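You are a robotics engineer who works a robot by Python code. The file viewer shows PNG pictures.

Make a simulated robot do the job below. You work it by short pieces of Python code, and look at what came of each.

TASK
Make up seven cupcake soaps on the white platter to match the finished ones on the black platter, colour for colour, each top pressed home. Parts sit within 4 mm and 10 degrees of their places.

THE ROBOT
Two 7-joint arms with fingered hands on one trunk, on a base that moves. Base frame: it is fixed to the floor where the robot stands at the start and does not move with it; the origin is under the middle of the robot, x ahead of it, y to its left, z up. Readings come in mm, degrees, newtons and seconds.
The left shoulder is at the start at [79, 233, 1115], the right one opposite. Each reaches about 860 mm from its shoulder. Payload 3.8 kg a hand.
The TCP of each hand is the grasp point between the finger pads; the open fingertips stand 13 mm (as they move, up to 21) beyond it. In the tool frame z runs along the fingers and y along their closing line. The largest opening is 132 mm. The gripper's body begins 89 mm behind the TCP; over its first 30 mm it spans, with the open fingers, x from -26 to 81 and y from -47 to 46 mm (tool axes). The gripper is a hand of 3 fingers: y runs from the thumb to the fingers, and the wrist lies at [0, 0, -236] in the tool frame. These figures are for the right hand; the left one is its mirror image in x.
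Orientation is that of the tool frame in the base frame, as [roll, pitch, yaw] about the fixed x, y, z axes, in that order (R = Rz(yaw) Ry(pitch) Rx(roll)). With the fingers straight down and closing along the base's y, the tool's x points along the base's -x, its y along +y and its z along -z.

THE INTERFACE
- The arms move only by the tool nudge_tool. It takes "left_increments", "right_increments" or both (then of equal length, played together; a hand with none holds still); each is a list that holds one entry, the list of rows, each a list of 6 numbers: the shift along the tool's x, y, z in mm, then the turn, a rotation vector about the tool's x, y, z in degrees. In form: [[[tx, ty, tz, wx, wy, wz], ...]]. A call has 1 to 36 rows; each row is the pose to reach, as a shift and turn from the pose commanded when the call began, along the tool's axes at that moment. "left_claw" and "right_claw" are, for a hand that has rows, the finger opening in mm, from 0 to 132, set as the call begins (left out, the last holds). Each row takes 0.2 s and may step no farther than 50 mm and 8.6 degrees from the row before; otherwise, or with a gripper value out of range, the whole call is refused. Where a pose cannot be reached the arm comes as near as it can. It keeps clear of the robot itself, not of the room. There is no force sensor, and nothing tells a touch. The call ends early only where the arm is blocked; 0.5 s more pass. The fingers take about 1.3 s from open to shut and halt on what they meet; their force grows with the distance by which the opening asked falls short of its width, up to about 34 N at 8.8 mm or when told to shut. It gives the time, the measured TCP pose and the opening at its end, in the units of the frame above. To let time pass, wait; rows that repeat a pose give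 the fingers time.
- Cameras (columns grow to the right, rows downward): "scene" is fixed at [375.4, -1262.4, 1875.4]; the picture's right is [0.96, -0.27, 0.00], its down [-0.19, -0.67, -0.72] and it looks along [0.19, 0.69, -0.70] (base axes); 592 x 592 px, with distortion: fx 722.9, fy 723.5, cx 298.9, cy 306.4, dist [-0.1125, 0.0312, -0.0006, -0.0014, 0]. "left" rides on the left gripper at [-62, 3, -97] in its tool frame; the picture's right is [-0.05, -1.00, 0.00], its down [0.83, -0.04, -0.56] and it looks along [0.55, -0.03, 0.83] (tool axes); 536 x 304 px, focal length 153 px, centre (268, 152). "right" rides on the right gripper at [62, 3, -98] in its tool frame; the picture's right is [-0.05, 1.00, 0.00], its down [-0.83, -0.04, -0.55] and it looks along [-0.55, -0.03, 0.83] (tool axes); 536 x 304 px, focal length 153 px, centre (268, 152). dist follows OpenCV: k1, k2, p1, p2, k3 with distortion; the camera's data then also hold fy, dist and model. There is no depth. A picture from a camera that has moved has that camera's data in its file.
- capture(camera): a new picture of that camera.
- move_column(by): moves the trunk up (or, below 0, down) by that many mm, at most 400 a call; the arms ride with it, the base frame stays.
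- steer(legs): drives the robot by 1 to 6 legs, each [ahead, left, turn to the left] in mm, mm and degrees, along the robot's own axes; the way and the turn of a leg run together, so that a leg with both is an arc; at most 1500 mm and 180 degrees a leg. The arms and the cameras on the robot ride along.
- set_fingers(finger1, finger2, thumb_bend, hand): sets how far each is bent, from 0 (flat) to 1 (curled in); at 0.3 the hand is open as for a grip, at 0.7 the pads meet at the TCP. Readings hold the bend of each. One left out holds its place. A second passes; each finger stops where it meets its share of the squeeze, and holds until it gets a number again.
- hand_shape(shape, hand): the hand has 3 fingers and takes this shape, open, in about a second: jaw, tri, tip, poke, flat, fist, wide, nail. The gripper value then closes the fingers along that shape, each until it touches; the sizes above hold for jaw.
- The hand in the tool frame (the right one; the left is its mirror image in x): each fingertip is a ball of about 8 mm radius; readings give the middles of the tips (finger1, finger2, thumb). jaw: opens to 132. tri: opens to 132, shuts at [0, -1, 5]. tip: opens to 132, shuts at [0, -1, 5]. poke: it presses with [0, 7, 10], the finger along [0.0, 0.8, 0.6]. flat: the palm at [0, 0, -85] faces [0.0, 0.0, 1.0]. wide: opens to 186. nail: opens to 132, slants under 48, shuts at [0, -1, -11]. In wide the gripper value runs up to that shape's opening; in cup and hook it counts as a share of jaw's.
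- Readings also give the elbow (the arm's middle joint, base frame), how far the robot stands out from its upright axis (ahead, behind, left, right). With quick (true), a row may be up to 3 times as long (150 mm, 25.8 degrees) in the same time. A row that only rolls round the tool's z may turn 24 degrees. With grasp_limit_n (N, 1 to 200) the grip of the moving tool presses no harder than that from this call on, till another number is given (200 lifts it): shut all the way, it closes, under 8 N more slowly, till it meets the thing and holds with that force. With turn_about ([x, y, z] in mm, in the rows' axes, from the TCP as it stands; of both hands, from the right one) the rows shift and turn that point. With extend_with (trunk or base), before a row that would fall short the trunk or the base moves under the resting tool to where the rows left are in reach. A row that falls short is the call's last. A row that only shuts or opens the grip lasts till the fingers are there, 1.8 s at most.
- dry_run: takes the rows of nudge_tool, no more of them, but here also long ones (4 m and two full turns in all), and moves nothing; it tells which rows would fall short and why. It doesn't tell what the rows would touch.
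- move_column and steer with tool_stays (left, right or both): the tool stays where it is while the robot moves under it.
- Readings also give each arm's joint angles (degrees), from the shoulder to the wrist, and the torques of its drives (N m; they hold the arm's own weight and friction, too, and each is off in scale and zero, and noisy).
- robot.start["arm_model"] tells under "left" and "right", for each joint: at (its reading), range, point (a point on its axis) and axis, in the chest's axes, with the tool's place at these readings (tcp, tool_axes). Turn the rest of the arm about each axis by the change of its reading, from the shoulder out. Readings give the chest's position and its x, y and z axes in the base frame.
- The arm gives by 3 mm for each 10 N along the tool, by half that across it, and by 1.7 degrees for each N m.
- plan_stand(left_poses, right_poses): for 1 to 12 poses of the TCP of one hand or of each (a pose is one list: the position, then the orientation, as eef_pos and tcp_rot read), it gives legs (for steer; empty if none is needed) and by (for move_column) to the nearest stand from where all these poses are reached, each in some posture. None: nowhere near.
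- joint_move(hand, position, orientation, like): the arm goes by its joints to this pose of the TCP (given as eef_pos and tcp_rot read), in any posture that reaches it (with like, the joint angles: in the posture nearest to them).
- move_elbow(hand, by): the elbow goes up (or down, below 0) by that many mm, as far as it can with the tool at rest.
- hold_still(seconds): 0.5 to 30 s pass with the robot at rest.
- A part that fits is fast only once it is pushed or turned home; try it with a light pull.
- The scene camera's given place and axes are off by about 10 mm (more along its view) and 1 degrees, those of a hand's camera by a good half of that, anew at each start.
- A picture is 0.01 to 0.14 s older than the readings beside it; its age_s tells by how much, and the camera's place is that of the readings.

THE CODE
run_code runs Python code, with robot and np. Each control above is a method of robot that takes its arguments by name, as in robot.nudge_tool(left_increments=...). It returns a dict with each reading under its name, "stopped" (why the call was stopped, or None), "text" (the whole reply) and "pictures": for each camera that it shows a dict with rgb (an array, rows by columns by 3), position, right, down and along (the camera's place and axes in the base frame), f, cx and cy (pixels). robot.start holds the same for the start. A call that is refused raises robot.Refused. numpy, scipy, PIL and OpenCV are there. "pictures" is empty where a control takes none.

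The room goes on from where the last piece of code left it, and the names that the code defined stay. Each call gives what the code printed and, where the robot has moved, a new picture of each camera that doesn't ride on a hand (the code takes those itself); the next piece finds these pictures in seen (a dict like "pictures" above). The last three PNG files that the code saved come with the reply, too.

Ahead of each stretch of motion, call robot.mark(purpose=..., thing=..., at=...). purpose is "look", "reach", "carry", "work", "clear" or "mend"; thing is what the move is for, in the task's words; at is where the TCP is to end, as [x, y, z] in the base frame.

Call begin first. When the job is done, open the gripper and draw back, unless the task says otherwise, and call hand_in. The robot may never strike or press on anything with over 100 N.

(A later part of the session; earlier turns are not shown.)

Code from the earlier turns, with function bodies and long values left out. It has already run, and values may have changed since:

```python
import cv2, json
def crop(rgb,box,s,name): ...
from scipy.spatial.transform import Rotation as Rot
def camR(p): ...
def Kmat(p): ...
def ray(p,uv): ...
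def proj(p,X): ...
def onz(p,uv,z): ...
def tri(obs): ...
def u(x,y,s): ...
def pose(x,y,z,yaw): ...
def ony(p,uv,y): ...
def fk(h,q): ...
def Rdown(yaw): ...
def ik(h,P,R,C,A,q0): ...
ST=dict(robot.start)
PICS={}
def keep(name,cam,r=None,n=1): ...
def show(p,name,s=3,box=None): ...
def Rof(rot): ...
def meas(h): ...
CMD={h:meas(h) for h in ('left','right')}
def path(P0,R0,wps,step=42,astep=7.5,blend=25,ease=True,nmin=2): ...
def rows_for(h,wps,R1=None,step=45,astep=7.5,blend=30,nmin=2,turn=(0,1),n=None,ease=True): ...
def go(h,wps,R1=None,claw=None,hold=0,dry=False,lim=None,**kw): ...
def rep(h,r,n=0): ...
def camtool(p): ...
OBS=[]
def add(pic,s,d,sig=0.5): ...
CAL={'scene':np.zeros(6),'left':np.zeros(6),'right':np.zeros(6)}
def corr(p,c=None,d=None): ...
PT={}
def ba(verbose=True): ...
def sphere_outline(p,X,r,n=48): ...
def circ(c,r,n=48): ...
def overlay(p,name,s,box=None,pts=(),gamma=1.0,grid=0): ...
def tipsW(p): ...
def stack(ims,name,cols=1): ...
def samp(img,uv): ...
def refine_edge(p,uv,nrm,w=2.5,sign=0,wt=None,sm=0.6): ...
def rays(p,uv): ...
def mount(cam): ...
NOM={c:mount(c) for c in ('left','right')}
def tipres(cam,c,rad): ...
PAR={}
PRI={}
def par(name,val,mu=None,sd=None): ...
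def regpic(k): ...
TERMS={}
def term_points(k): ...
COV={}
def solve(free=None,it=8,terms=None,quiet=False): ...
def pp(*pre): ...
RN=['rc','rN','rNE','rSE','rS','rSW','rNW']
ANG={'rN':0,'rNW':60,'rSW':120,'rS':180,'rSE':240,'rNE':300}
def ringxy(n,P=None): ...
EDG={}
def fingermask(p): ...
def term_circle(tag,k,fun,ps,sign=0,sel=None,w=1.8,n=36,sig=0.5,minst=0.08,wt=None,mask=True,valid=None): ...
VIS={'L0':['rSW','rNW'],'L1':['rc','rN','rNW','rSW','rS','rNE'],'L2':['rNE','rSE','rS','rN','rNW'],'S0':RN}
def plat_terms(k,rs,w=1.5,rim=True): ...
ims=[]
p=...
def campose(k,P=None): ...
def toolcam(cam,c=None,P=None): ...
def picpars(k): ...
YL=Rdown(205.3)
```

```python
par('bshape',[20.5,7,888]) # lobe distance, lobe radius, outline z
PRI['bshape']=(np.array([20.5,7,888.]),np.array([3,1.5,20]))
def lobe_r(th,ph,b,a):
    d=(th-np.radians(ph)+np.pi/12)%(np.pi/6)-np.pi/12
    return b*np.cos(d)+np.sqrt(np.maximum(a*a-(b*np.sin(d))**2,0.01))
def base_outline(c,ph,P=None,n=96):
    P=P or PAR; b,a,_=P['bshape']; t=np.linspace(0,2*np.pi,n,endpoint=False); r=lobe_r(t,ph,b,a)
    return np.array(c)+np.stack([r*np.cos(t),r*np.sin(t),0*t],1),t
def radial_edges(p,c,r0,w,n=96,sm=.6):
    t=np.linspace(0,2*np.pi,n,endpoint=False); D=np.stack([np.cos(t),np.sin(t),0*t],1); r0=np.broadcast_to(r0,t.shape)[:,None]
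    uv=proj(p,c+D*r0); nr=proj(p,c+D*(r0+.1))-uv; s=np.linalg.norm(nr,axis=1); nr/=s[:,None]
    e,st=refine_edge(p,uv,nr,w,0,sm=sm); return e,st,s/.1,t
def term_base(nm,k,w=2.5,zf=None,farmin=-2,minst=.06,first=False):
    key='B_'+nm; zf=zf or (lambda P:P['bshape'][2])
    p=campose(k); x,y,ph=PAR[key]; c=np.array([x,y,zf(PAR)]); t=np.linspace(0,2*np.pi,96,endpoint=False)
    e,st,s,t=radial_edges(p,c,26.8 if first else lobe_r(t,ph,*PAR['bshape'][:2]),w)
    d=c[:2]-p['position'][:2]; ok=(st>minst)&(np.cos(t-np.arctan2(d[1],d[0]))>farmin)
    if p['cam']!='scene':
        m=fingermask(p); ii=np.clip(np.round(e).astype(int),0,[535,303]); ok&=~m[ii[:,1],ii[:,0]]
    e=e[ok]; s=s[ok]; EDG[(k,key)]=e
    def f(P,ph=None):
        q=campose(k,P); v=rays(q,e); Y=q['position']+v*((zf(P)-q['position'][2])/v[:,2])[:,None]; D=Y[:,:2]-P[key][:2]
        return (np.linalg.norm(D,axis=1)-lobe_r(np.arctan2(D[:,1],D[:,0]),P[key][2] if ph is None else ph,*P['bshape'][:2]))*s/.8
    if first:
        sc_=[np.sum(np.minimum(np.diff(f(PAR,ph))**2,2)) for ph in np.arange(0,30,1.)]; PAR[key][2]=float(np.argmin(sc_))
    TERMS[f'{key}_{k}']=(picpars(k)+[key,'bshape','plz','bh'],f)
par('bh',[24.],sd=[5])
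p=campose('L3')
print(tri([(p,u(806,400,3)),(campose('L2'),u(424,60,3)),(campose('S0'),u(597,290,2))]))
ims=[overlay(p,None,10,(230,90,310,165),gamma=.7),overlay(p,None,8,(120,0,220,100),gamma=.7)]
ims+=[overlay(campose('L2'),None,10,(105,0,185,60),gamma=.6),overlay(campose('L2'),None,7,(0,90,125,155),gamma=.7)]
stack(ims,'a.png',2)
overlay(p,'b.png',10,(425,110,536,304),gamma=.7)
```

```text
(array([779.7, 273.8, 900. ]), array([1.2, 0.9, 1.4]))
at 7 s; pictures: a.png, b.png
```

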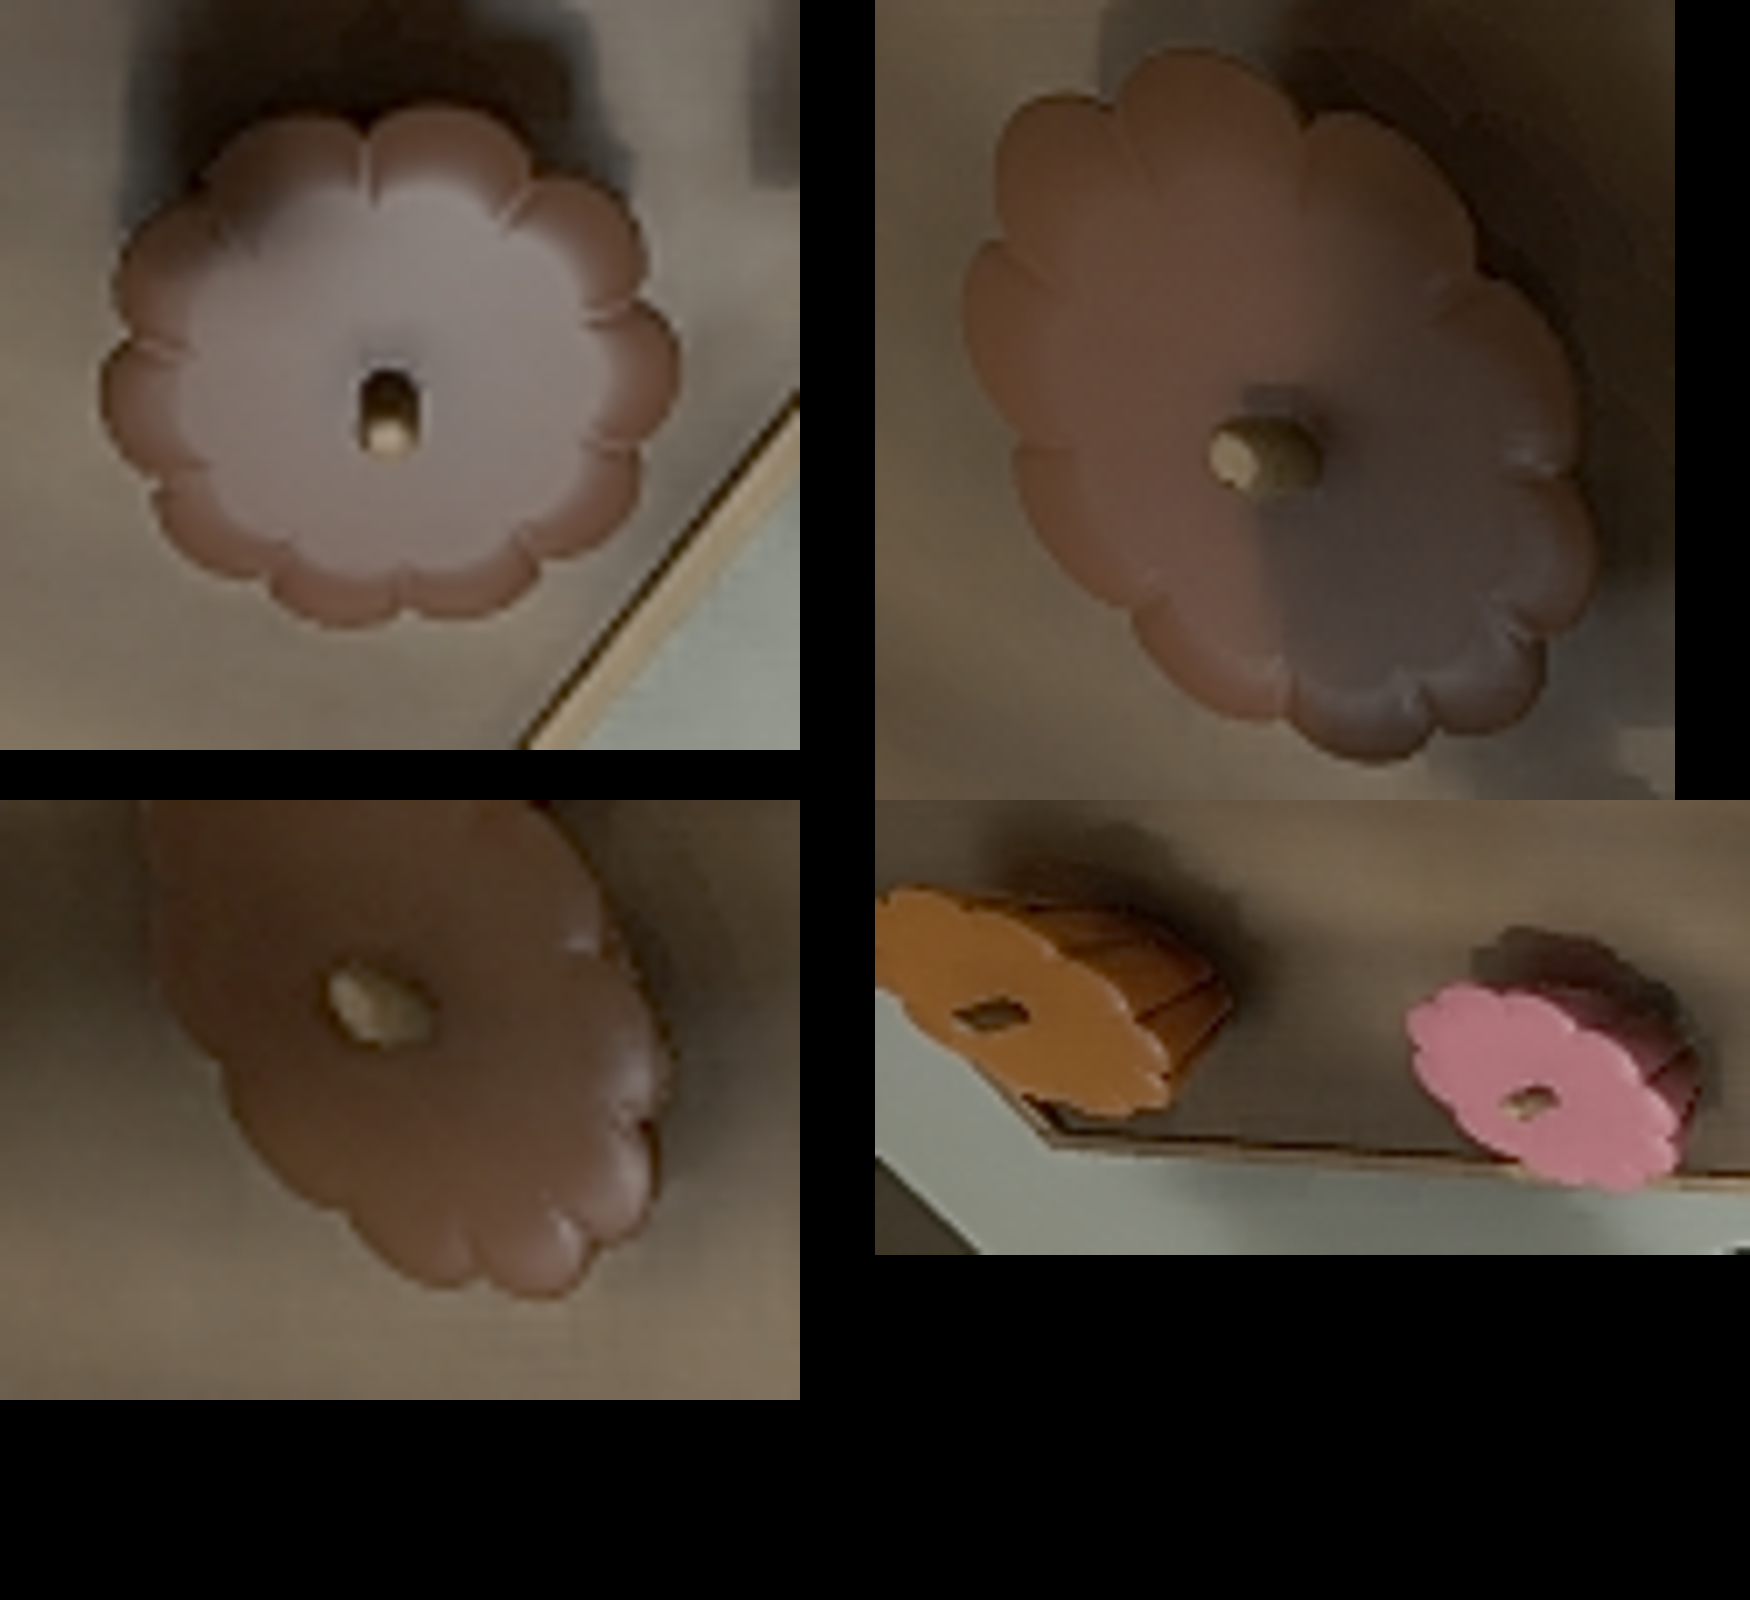

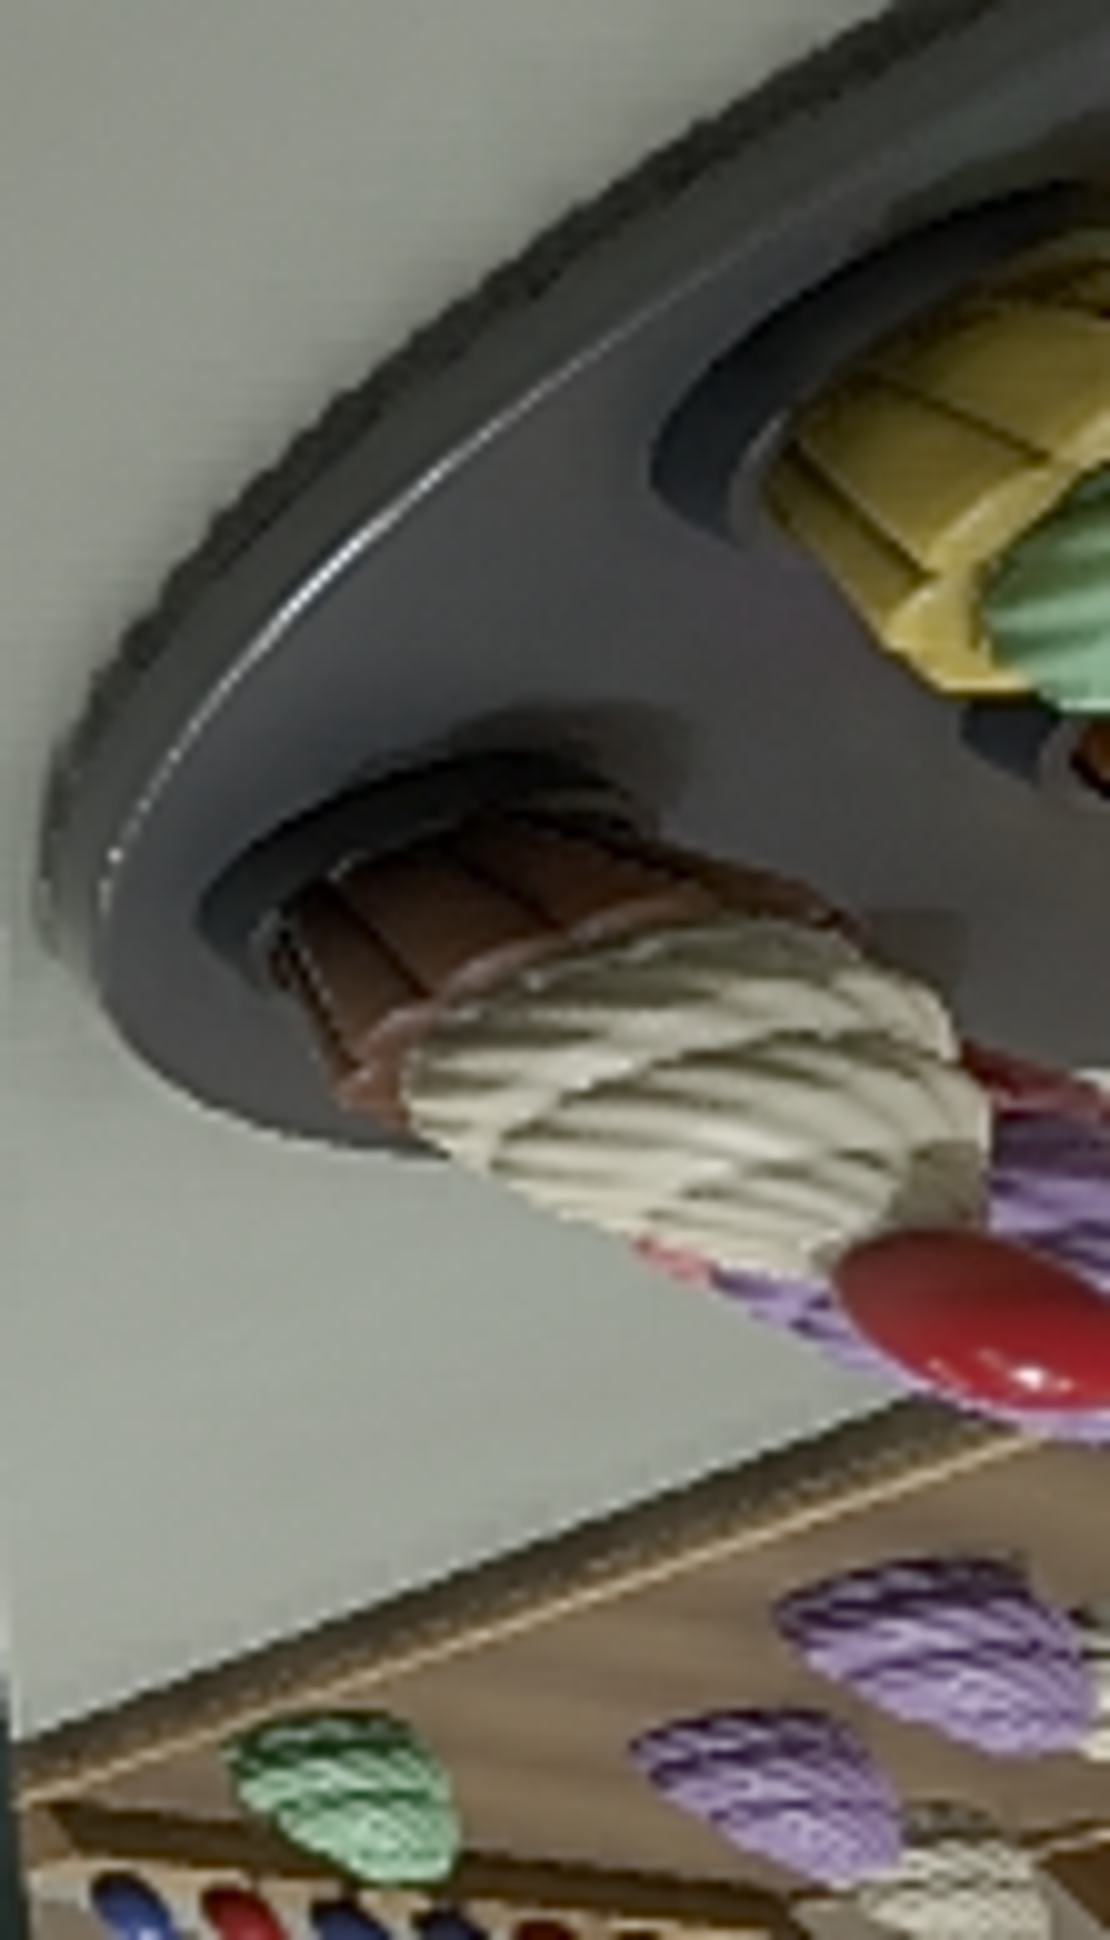

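```python
def lobe_r(th,ph,b,a): return b+a*np.abs(np.cos(5*(th-np.radians(ph))))
par('bshape',[25.5,3,890],sd=[3,1.5,20])
def term_base(nm,k,w=2.5,zf=None,farmin=-2,minst=.06,first=False):
    key='B_'+nm; zf=zf or (lambda P:P['bshape'][2])
    p=campose(k); x,y,ph=PAR[key]; c=np.array([x,y,zf(PAR)]); t=np.linspace(0,2*np.pi,120,endpoint=False)
    b,a=PAR['bshape'][:2]
    e,st,s,t=radial_edges(p,c,b+.6*a if first else lobe_r(t,ph,b,a),w,120)
    d=c[:2]-p['position'][:2]; ok=(st>minst)&(np.cos(t-np.arctan2(d[1],d[0]))>farmin)
    if p['cam']!='scene':
        m=fingermask(p); ii=np.clip(np.round(e).astype(int),0,[535,303]); ok&=~m[ii[:,1],ii[:,0]]
    e=e[ok]; s=s[ok]; EDG[(k,key)]=e
    sg=.8*max(1,1.2/np.median(s))**.5
    def f(P,ph=None):
        q=campose(k,P); v=rays(q,e); Y=q['position']+v*((zf(P)-q['position'][2])/v[:,2])[:,None]; D=Y[:,:2]-P[key][:2]
        return (np.linalg.norm(D,axis=1)-lobe_r(np.arctan2(D[:,1],D[:,0]),P[key][2] if ph is None else ph,*P['bshape'][:2]))*s/sg
    if first=='ph':
        sc_=[]
        for ph in np.arange(0,36,1.):
            r_=f(PAR,ph); sc_.append(np.sum(np.minimum((r_[2:]-r_[:-2])**2,3)))
        PAR[key][2]=float(np.argmin(sc_))
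    TERMS[f'{key}_{k}']=(picpars(k)+[key,'bshape'],f)
add('L3',1,{'p_brown2':np.array(u(387,439,10))+[230,90],'p_brown1':np.array(u(1234-875,458,8))+[120,0],'U1':u(722,665,3)},.4)
add('L2',1,{'p_brown2':np.array(u(352,1003-800,10))+[105,0],'p_pink1':np.array(u(1512-875,1107-800,7))+[0,90],'p_orange':np.array(u(965-875,1019-800,7))+[0,90]},.4)
add('S0',1,{'p_brown2':np.array(u(542,317,5))+[190,80],'p_brown1':np.array(u(529,226,5))+[190,80],'p_pink1':np.array(u(196,228,5))+[190,80],'p_orange':np.array(u(186,125,5))+[190,80]},.6)
par('pt_p_brown1',onz(campose('L3'),np.array(u(1234-875,458,8))+[120,0],900)); par('zpeg',900)
ns=[n for n in PAR if n.startswith('pt_p_')]
TERMS['pl_peg']=(ns+['zpeg'],lambda P,ns=ns: np.array([P[n][2]-P['zpeg'][0] for n in ns])/0.1)
for k in ('S0','L2','L3'): term_points(k)
plat_terms('L3',['rNE','rN'],rim=False); solve(); pp('zpeg','pt_p')
for n in ('brown1','brown2','pink1','orange'):
    par('B_'+n,np.r_[PAR['pt_p_'+n][:2],0]); TERMS['peg'+n]=(['B_'+n,'pt_p_'+n],lambda P,n=n:(P['B_'+n][:2]-P['pt_p_'+n][:2])/.1)
p=campose('L3'); o,v=ray(p,np.array(u(390,394,10))+[230,90]); t=(PAR['pt_p_brown2'][:2]-o[:2])@v[:2]/(v[:2]@v[:2]); print('peg foot',o+v*t); PAR['bshape'][2]=(o+v*t)[2]
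BV=[('brown2','L3',-2),('brown1','L3',-2),('brown2','L2',-.3),('pink1','L2',-.5),('pink1','L1',-.5),('orange','L2',-.3)]
seen_=set()
for n,k,fm in BV: term_base(n,k,3,farmin=fm,first='ph' if n not in seen_ else True); seen_.add(n)
solve(it=4)
for it in range(2):
    for n,k,fm in BV: term_base(n,k,1.8,farmin=fm)
    solve(it=4)
pp('cal','int','z','pl','B_','bs','d_')
def bo(n,k): return proj(campose(k),base_outline(np.r_[PAR['B_'+n][:2],PAR['bshape'][2]],PAR['B_'+n][2])[0])
ims=[overlay(p,None,6,(120,0,310,165),[bo('brown1','L3'),bo('brown2','L3')],gamma=.7),overlay(campose('L2'),None,6,(0,0,185,155),[bo(n,'L2') for n in ('brown1','brown2','pink1','orange')],gamma=.7)]
stack(ims,'a.png',2)
overlay(campose('S0'),'b.png',8,(200,90,385,180),[bo(n,'S0')[::3] for n in ('brown1','brown2','pink1','orange')])
```

```text
pt_p_brown2 [779.21, 274.28, 902.32] +- [0.6, 0.57, 1.03]
pt_p_orange [646.39, 522.01, 902.3] +- [1.06, 1.57, 1.04]
pt_p_pink1 [630.27, 413.32, 902.29] +- [0.92, 1.17, 1.04]
pt_p_brown1 [797.43, 365.76, 902.3] +- [0.66, 0.8, 1.04]
zpeg [902.3] +- [1.04]
peg foot [779.4 273.9 893.4]
cal_scene [-8.45, -4.98, 7.56, 0.17, 0.46, 0.31] +- [2.89, 2.69, 3.08, 0.1, 0.1, 0.09]
cal_left [2.39, 0.49, -0.18, 0.27, 0.2, 0.09] +- [0.36, 0.43, 0.75, 0.09, 0.08, 0.07]
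cal_right [1.16, -1.17, 7.17, -0.72, 0.05, 0.23] +- [0.51, 0.54, 0.71, 0.13, 0.11, 0.09]
d_L0 [-0.49, 0.81, -0.34, 0.05, -0.0, 0.04] +- [0.39, 0.38, 0.39, 0.06, 0.06, 0.06]
d_R0 [0.0, -0.04, 0.09, -0.02, -0.01, -0.0] +- [0.46, 0.45, 0.47, 0.06, 0.06, 0.06]
d_L1 [0.33, 0.18, -0.28, -0.01, 0.01, -0.03] +- [0.37, 0.37, 0.37, 0.06, 0.06, 0.05]
d_R1 [0.03, 0.33, 0.29, 0.02, 0.01, -0.03] +- [0.46, 0.45, 0.46, 0.06, 0.06, 0.06]
d_L2 [-0.13, -0.75, 0.7, -0.05, 0.04, 0.02] +- [0.37, 0.36, 0.34, 0.06, 0.05, 0.05]
zring [877.84] +- [1.0]
zberry [892.1] +- [1.0]
zk [940.09] +- [1.37]
zrim [867.85] +- [0.95]
plat [593.5, -35.9, 88.07, 85.35] +- [0.47, 0.43, 0.15, 0.09]
plz [874.09, 882.51] +- [0.85, 0.88]
plr [124.71, 18.04, 21.62] +- [0.17, 0.1, 0.13]
int_left [-0.02, -0.4, -0.67] +- [0.15, 0.27, 0.31]
int_right [0.12, -0.68, -0.8] +- [0.15, 0.31, 0.35]
d_L3 [0.12, 0.07, -0.07, 0.03, -0.03, -0.0] +- [0.43, 0.43, 0.43, 0.06, 0.06, 0.06]
bshape [25.29, 2.65, 893.44] +- [0.15, 0.15, 0.92]
zpeg [902.29] +- [0.93]
B_brown1 [797.57, 365.11, 24.54] +- [0.58, 0.66, 0.37]
B_brown2 [779.46, 274.09, 14.8] +- [0.53, 0.5, 0.59]
B_pink1 [629.58, 414.52, 10.62] +- [0.72, 0.86, 0.95]
B_orange [645.29, 523.24, 33.08] +- [0.83, 1.25, 1.71]
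at 7 s; pictures: b.png
```

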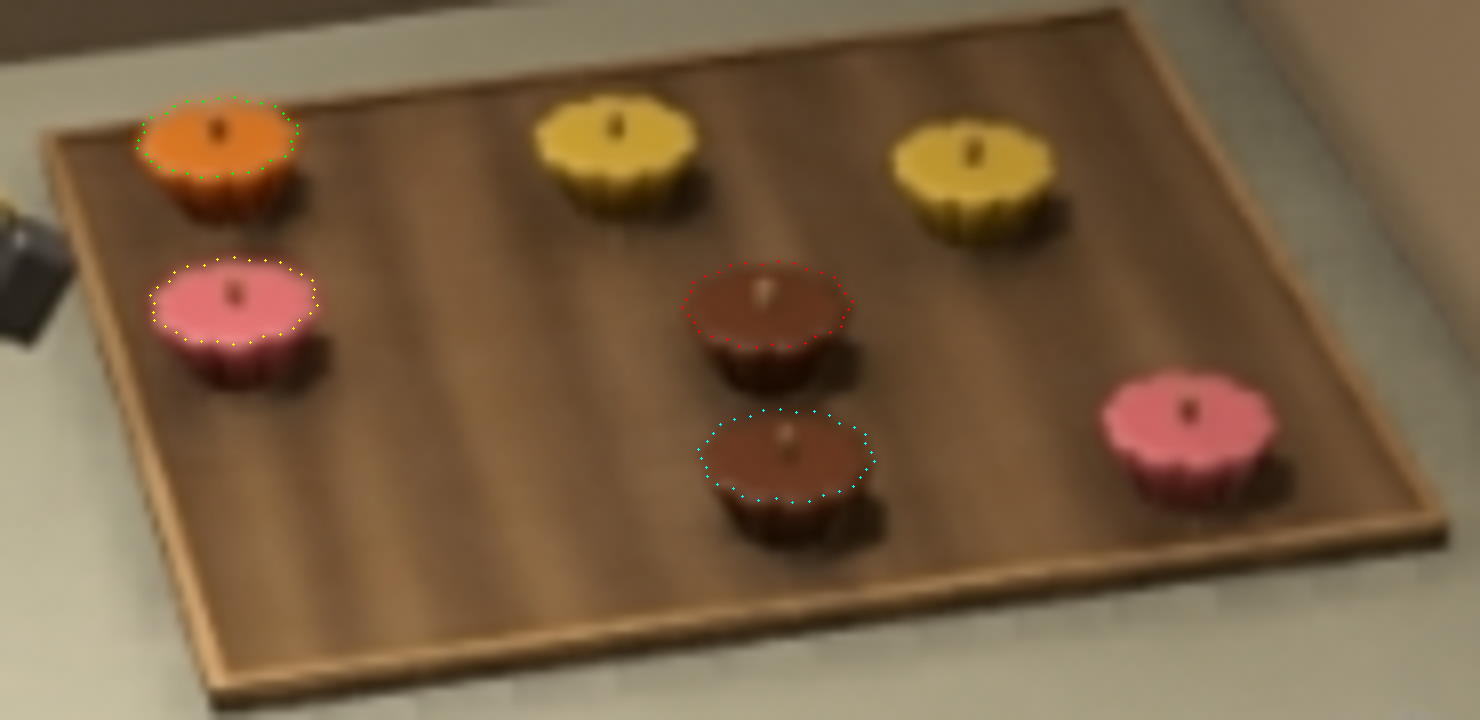

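```python
def regpic(k):
    p=PICS[k]
    if p['cam']=='scene': return
    t,Rm=NOM[p['cam']]; R=Rof(p['rot']); Rc=Rot.from_matrix(camR(p)).as_matrix()
    dp=Rc@(p['tcp']+R@t-p['position']); dr=Rot.from_matrix(Rm@R.T@Rc.T).as_rotvec(degrees=True)
    mu=np.r_[dp,dr]/2; par('d_'+k,PAR.get('d_'+k,mu),mu,[.35,.35,.35,.06,.06,.06])
def hand_pose(k,prior=True):
    p=PICS[k]; t,Rm=NOM[p['cam']]; q=corr(p,np.zeros(6),PRI['d_'+k][0] if prior else PAR['d_'+k]); R=camR(q).T@Rm
    return q['position']-R@t,R
for k in PICS: regpic(k)
solve(); pp('cal','z','pl','B_','bs')
for k in PICS:
    if 'd_'+k in PAR: print(k,np.round(PAR['d_'+k]-PRI['d_'+k][0],2).tolist())
def at_radius(p,uv,c,r):
    o,v=ray(p,uv); a=v[:2]@v[:2]; d=o[:2]-np.array(c)[:2]; b=2*d@v[:2]; cc=d@d-r*r; t=(-b-np.sqrt(b*b-4*a*cc))/(2*a); return o+v*t
S=campose('S0')
for n,a in {'yellow1':(616,137),'yellow2':(973,163),'pink2':(1189,419),'pink1':(235,303),'orange':(218,139),'brown1':(768,306),'brown2':(787,456)}.items():
    X=onz(S,np.array(u(*a,8))+[200,90],PAR['bshape'][2]); print(n,X,PAR.get('B_'+n))
    if 'B_'+n not in PAR: par('B_'+n,np.r_[X[:2],0])
for n,a in {'pink1':(238,386),'orange':(222,220),'brown1':(770,393),'brown2':(789,546),'pink2':(1188,509)}.items():
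    print(n,at_radius(S,np.array(u(*a,8))+[200,90],PAR['B_'+n],17.5))
p=campose('L2')
ims=[]
for zz in (863,865,867):
    ims.append(overlay(p,None,9,(0,90,125,150),[proj(p,circ(np.r_[PAR['B_'+n][:2],zz],17.5,30)) for n in ('pink1','orange')],gamma=.6))
stack(ims,'a.png')
print('table',tri([(campose('L1'),u(249,640,3)),(campose('L2'),u(146,558,3))]),tri([(campose('R0'),u(350,450,3)),(campose('R1'),u(533,638,3))]))
print(hand_pose('L3')[0],CMD['left'][0])
```

```text
cal_scene [-8.28, -5.01, 8.33, 0.17, 0.47, 0.32] +- [2.79, 2.66, 2.95, 0.1, 0.1, 0.09]
cal_left [2.42, 0.58, 0.06, 0.15, 0.23, 0.12] +- [0.36, 0.43, 0.75, 0.09, 0.07, 0.06]
cal_right [1.14, -1.26, 7.31, -0.69, 0.05, 0.22] +- [0.5, 0.54, 0.71, 0.13, 0.1, 0.08]
zring [877.84] +- [1.0]
zberry [892.32] +- [0.97]
zk [940.26] +- [1.34]
zrim [868.14] +- [0.93]
plat [593.58, -35.93, 88.0, 85.37] +- [0.43, 0.39, 0.13, 0.08]
plz [874.3, 882.77] +- [0.82, 0.85]
plr [124.63, 18.03, 21.58] +- [0.15, 0.1, 0.13]
bshape [25.33, 2.66, 893.77] +- [0.15, 0.15, 0.89]
zpeg [902.6] +- [0.9]
B_brown1 [797.52, 365.36, 24.58] +- [0.5, 0.54, 0.37]
B_brown2 [779.42, 274.15, 14.89] +- [0.47, 0.41, 0.59]
B_pink1 [629.49, 414.22, 10.78] +- [0.63, 0.77, 0.95]
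B_orange [645.11, 522.95, 33.49] +- [0.74, 1.13, 1.74]
L0 [-0.27, 0.43, -0.06, 0.05, -0.0, 0.03]
R0 [-0.05, 0.07, 0.03, 0.01, 0.01, -0.01]
L1 [0.15, 0.2, -0.32, -0.0, 0.0, -0.01]
R1 [0.08, 0.1, 0.17, -0.01, -0.01, -0.01]
L2 [-0.02, -0.33, 0.31, -0.02, 0.03, -0.01]
L3 [0.08, -0.1, 0.14, -0.01, -0.02, 0.01]
yellow1 [776.4 485.9 893.8] None
yellow2 [888.9 436.6 893.8] None
pink2 [908.7 261.4 893.8] None
pink1 [629.6 412.5 893.8] [629.5 414.2  10.8]
orange [645.  521.4 893.8] [645.1 522.9  33.5]
brown1 [797.4 363.7 893.8] [797.5 365.4  24.6]
brown2 [779.4 273.5 893.8] [779.4 274.1  14.9]
pink1 [626.1 397.1 872. ]
orange [641.8 505.8 871.6]
brown1 [793.8 348.3 870.6]
brown2 [775.5 257.1 871.3]
pink2 [903.9 244.6 871.4]
table (array([449.3, 660.1, 858.4]), array([0.6, 0.6])) (array([ 433.6, -825. ,  851. ]), array([0.5, 0.5]))
[780.5 276.5 930. ] [780.5 276.5 930. ]
at 7 s; pictures: a.png
```

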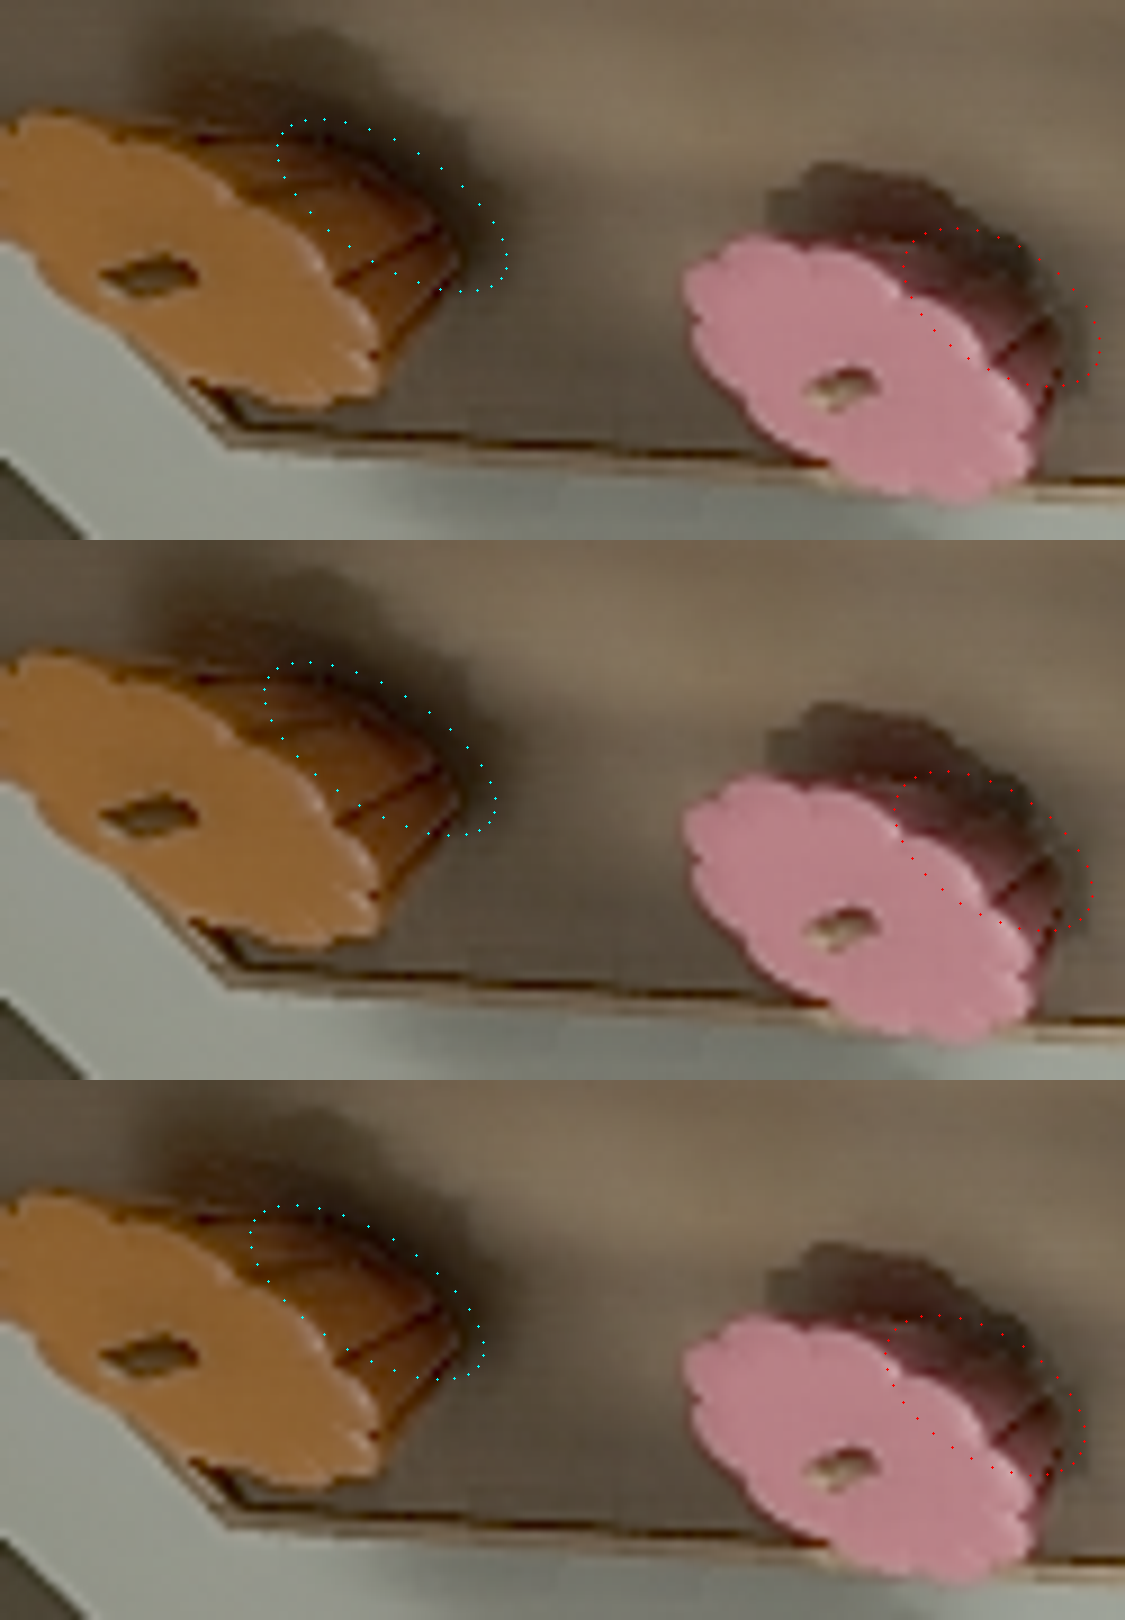

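```python
pp('pt_k','pt_U','pt_T','pt_b')
kN=onz(S,u(752,370,2),PAR['zk'][0]); print(kN)
ims=[]
for k,box,s in (('L3',(440,120,536,260),8),('L2',(380,0,536,60),6),('S0',(330,175,450,275),8)):
    p=campose(k); C=[PAR['pt_kNW'],PAR['pt_kSW'],kN]+([PAR['pt_kS'],PAR['pt_kSE']] if k=='S0' else [])
    ims.append(overlay(p,None,s,box,[proj(p,np.vstack([circ(np.r_[c[:2],z],r,48) for c in C])) for z,r in ((874.3,24.5),(882.8,24.5),(897.5,27.5))]+[proj(p,np.vstack([sphere_outline(p,c,9) for c in C]))],gamma=.6))
ims[0].save('a.png'); ims[1].save('b.png'); ims[2].save('c.png')
```

```text
pt_T1 [457.23, -434.11, 868.01] +- [0.89, 0.98, 0.94]
pt_T2 [848.28, -355.85, 868.16] +- [1.42, 1.3, 0.95]
pt_T3 [921.13, -704.46, 868.16] +- [1.84, 1.49, 0.95]
pt_T4 [531.63, -784.23, 868.17] +- [1.39, 1.45, 0.95]
pt_U1 [583.17, 224.25, 868.15] +- [0.78, 0.85, 0.93]
pt_U2 [592.38, 590.0, 868.19] +- [1.15, 1.8, 0.95]
pt_b0 [510.92, -470.41, 892.34] +- [0.97, 1.0, 0.97]
pt_b1 [520.53, -513.75, 892.32] +- [1.11, 1.1, 0.99]
pt_b2 [529.56, -557.15, 892.32] +- [1.15, 1.13, 0.99]
pt_b3 [538.97, -601.82, 892.31] +- [1.19, 1.17, 0.99]
pt_b4 [547.76, -645.65, 892.32] +- [1.23, 1.2, 0.99]
pt_b5 [557.19, -689.66, 892.33] +- [1.32, 1.32, 0.99]
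pt_b6 [566.14, -734.24, 892.32] +- [1.36, 1.35, 0.99]
pt_kNE [963.19, -41.91, 940.25] +- [1.68, 1.96, 1.36]
pt_kNW [811.66, -39.92, 940.25] +- [1.44, 1.84, 1.35]
pt_kS [885.51, -171.3, 940.25] +- [1.54, 1.72, 1.35]
pt_kSE [962.57, -129.62, 940.26] +- [1.68, 1.84, 1.35]
pt_kSW [809.7, -127.01, 940.26] +- [1.42, 1.71, 1.35]
pt_kc [887.82, -85.13, 940.26] +- [1.55, 1.88, 1.35]
[886.7   1.7 940.3]
at 7 s; pictures: a.png, b.png, c.png
```

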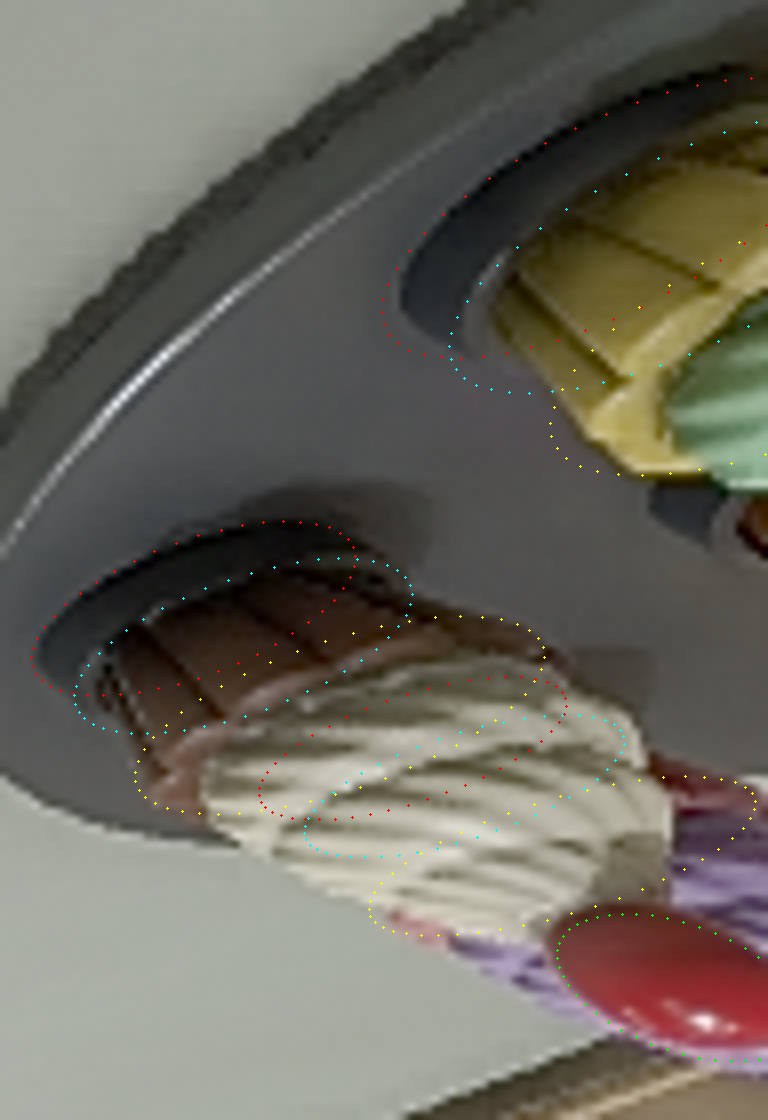

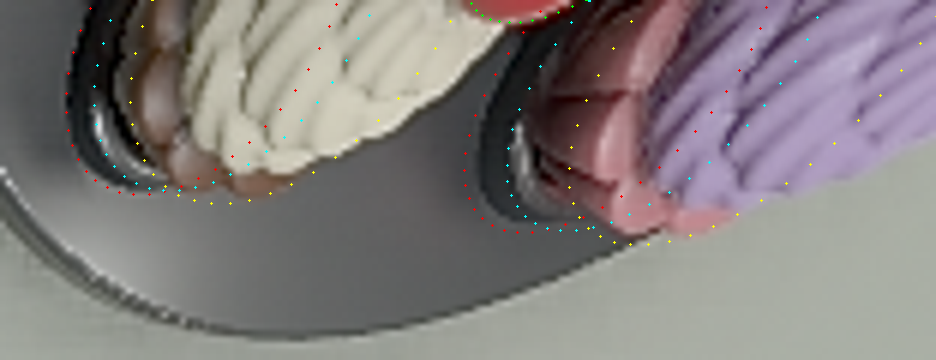

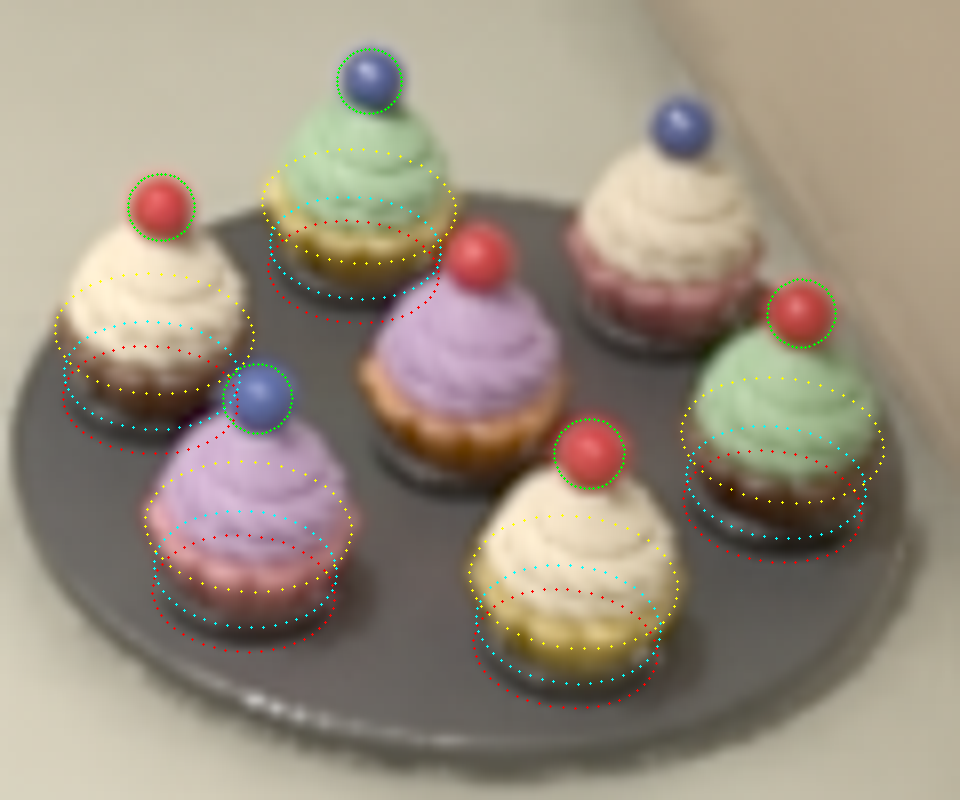

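```python
def grip(h,claw,lim=None,n=1):
    a={h+'_increments':[[[0.]*6]*n],h+'_claw':claw}
    if lim is not None: a['grasp_limit_n']=lim
    r=robot.nudge_tool(**a); ST.update(r); rep(h,r); print(ST[h+'_fingertips'],ST[h+'_bend']); return r
ZB=891.5
c=np.r_[PAR['B_brown2'][:2],ZB]-YL@np.array([-0.2,0.4,0])
go('left',[c+[0,0,22],c],nmin=3)
grip('left',0,12)
keep('L4','left',n=2); regpic('L4'); p=campose('L4')
overlay(p,'a.png',5,(150,70,400,230),[bo('brown2','L4'),proj(p,PAR['pt_p_brown2'])],gamma=.7)
print(hand_pose('L4')[0],c)
```

```text
t=8.0 n=3 stop=None P=[778.9 274.6 891.2] err=[-0.5  0.9 -0.3] rerr=[-0.13, 0.27, -0.1] open=77.8 q=[100.8, 91.3, -78.3, 103.2, -80.1, 81.6, 0.5] trunk=[-400.0, 82.0]
t=10.3 n=0 stop=None P=[779.  274.6 891.6] err=[-0.4  0.9  0.1] rerr=[-0.18, 0.14, -0.1] open=40.6 q=[100.8, 91.3, -78.3, 103.2, -80.1, 81.6, 0.5] trunk=[-400.0, 82.0]
[[-11.3, 27.4, 5.1], [11.5, 28.1, 5.7], [-0.2, -27.8, 3.9]] [0.58, 0.58, 0.58]
[779.3 274.1 891.2] [779.4 273.7 891.5]
at 10 s; pictures: scene, a.png
```

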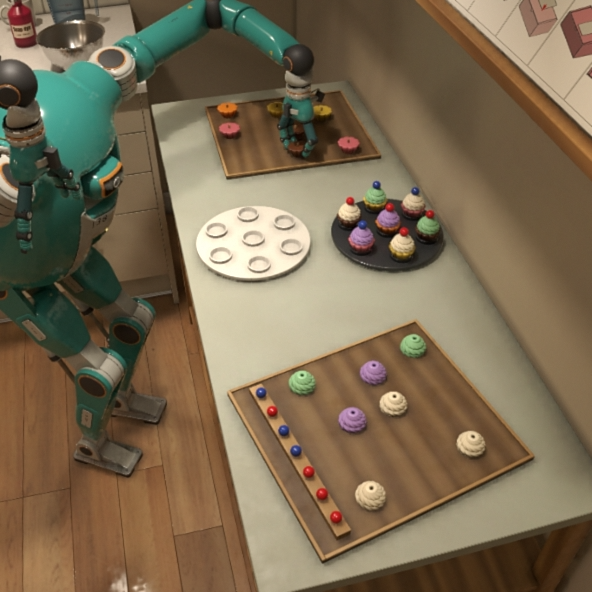

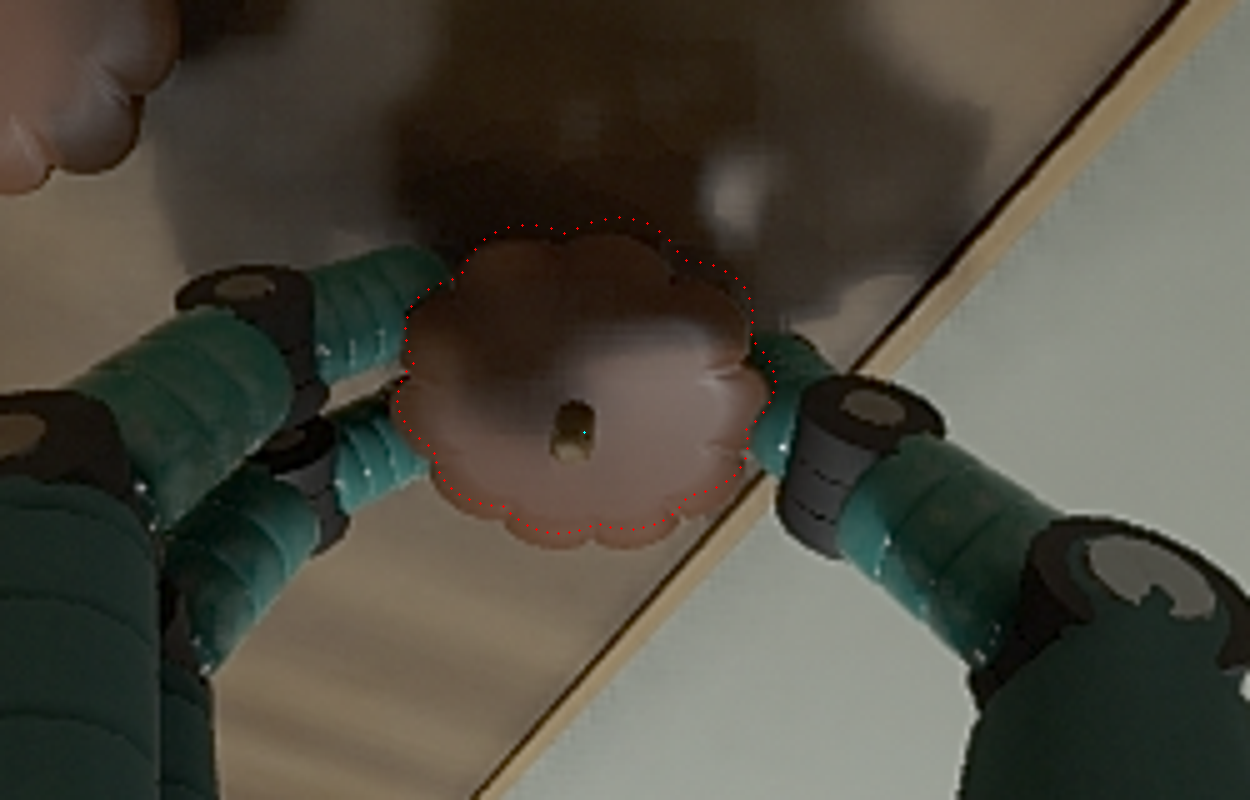

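```python
tgt=ringxy('rSE')
robot.mark(purpose='carry',thing='brown base',at=[tgt[0],tgt[1],896])
P0=CMD['left'][0]
go('left',[P0+[0,0,50],np.r_[tgt,942],np.r_[tgt,915]],blend=40)
print(ST['left_fingertips'])
keep('L5','left',n=2); regpic('L5'); p=campose('L5')
overlay(p,'a.png',4,(100,0,480,240),[proj(p,np.vstack([circ(np.r_[ringxy(n),PAR['plz'][1]],21.6) for n in RN]))],gamma=.8)
keep('S5','scene',n=2); overlay(campose('S5'),'b.png',8,(230,170,340,285))
```

```text
t=13.1 n=12 stop=None P=[664.  -85.9 915.5] err=[-2.   0.   0.5] rerr=[-0.09, 0.18, -0.1] open=40.3 q=[117.3, 33.3, -77.1, 68.6, -83.4, 90.8, 26.5] trunk=[-400.0, 82.0]
[[-11.3, 27.4, 5.1], [11.5, 28.1, 5.7], [-0.2, -27.8, 3.9]]
at 13 s; pictures: scene, a.png, b.png
```

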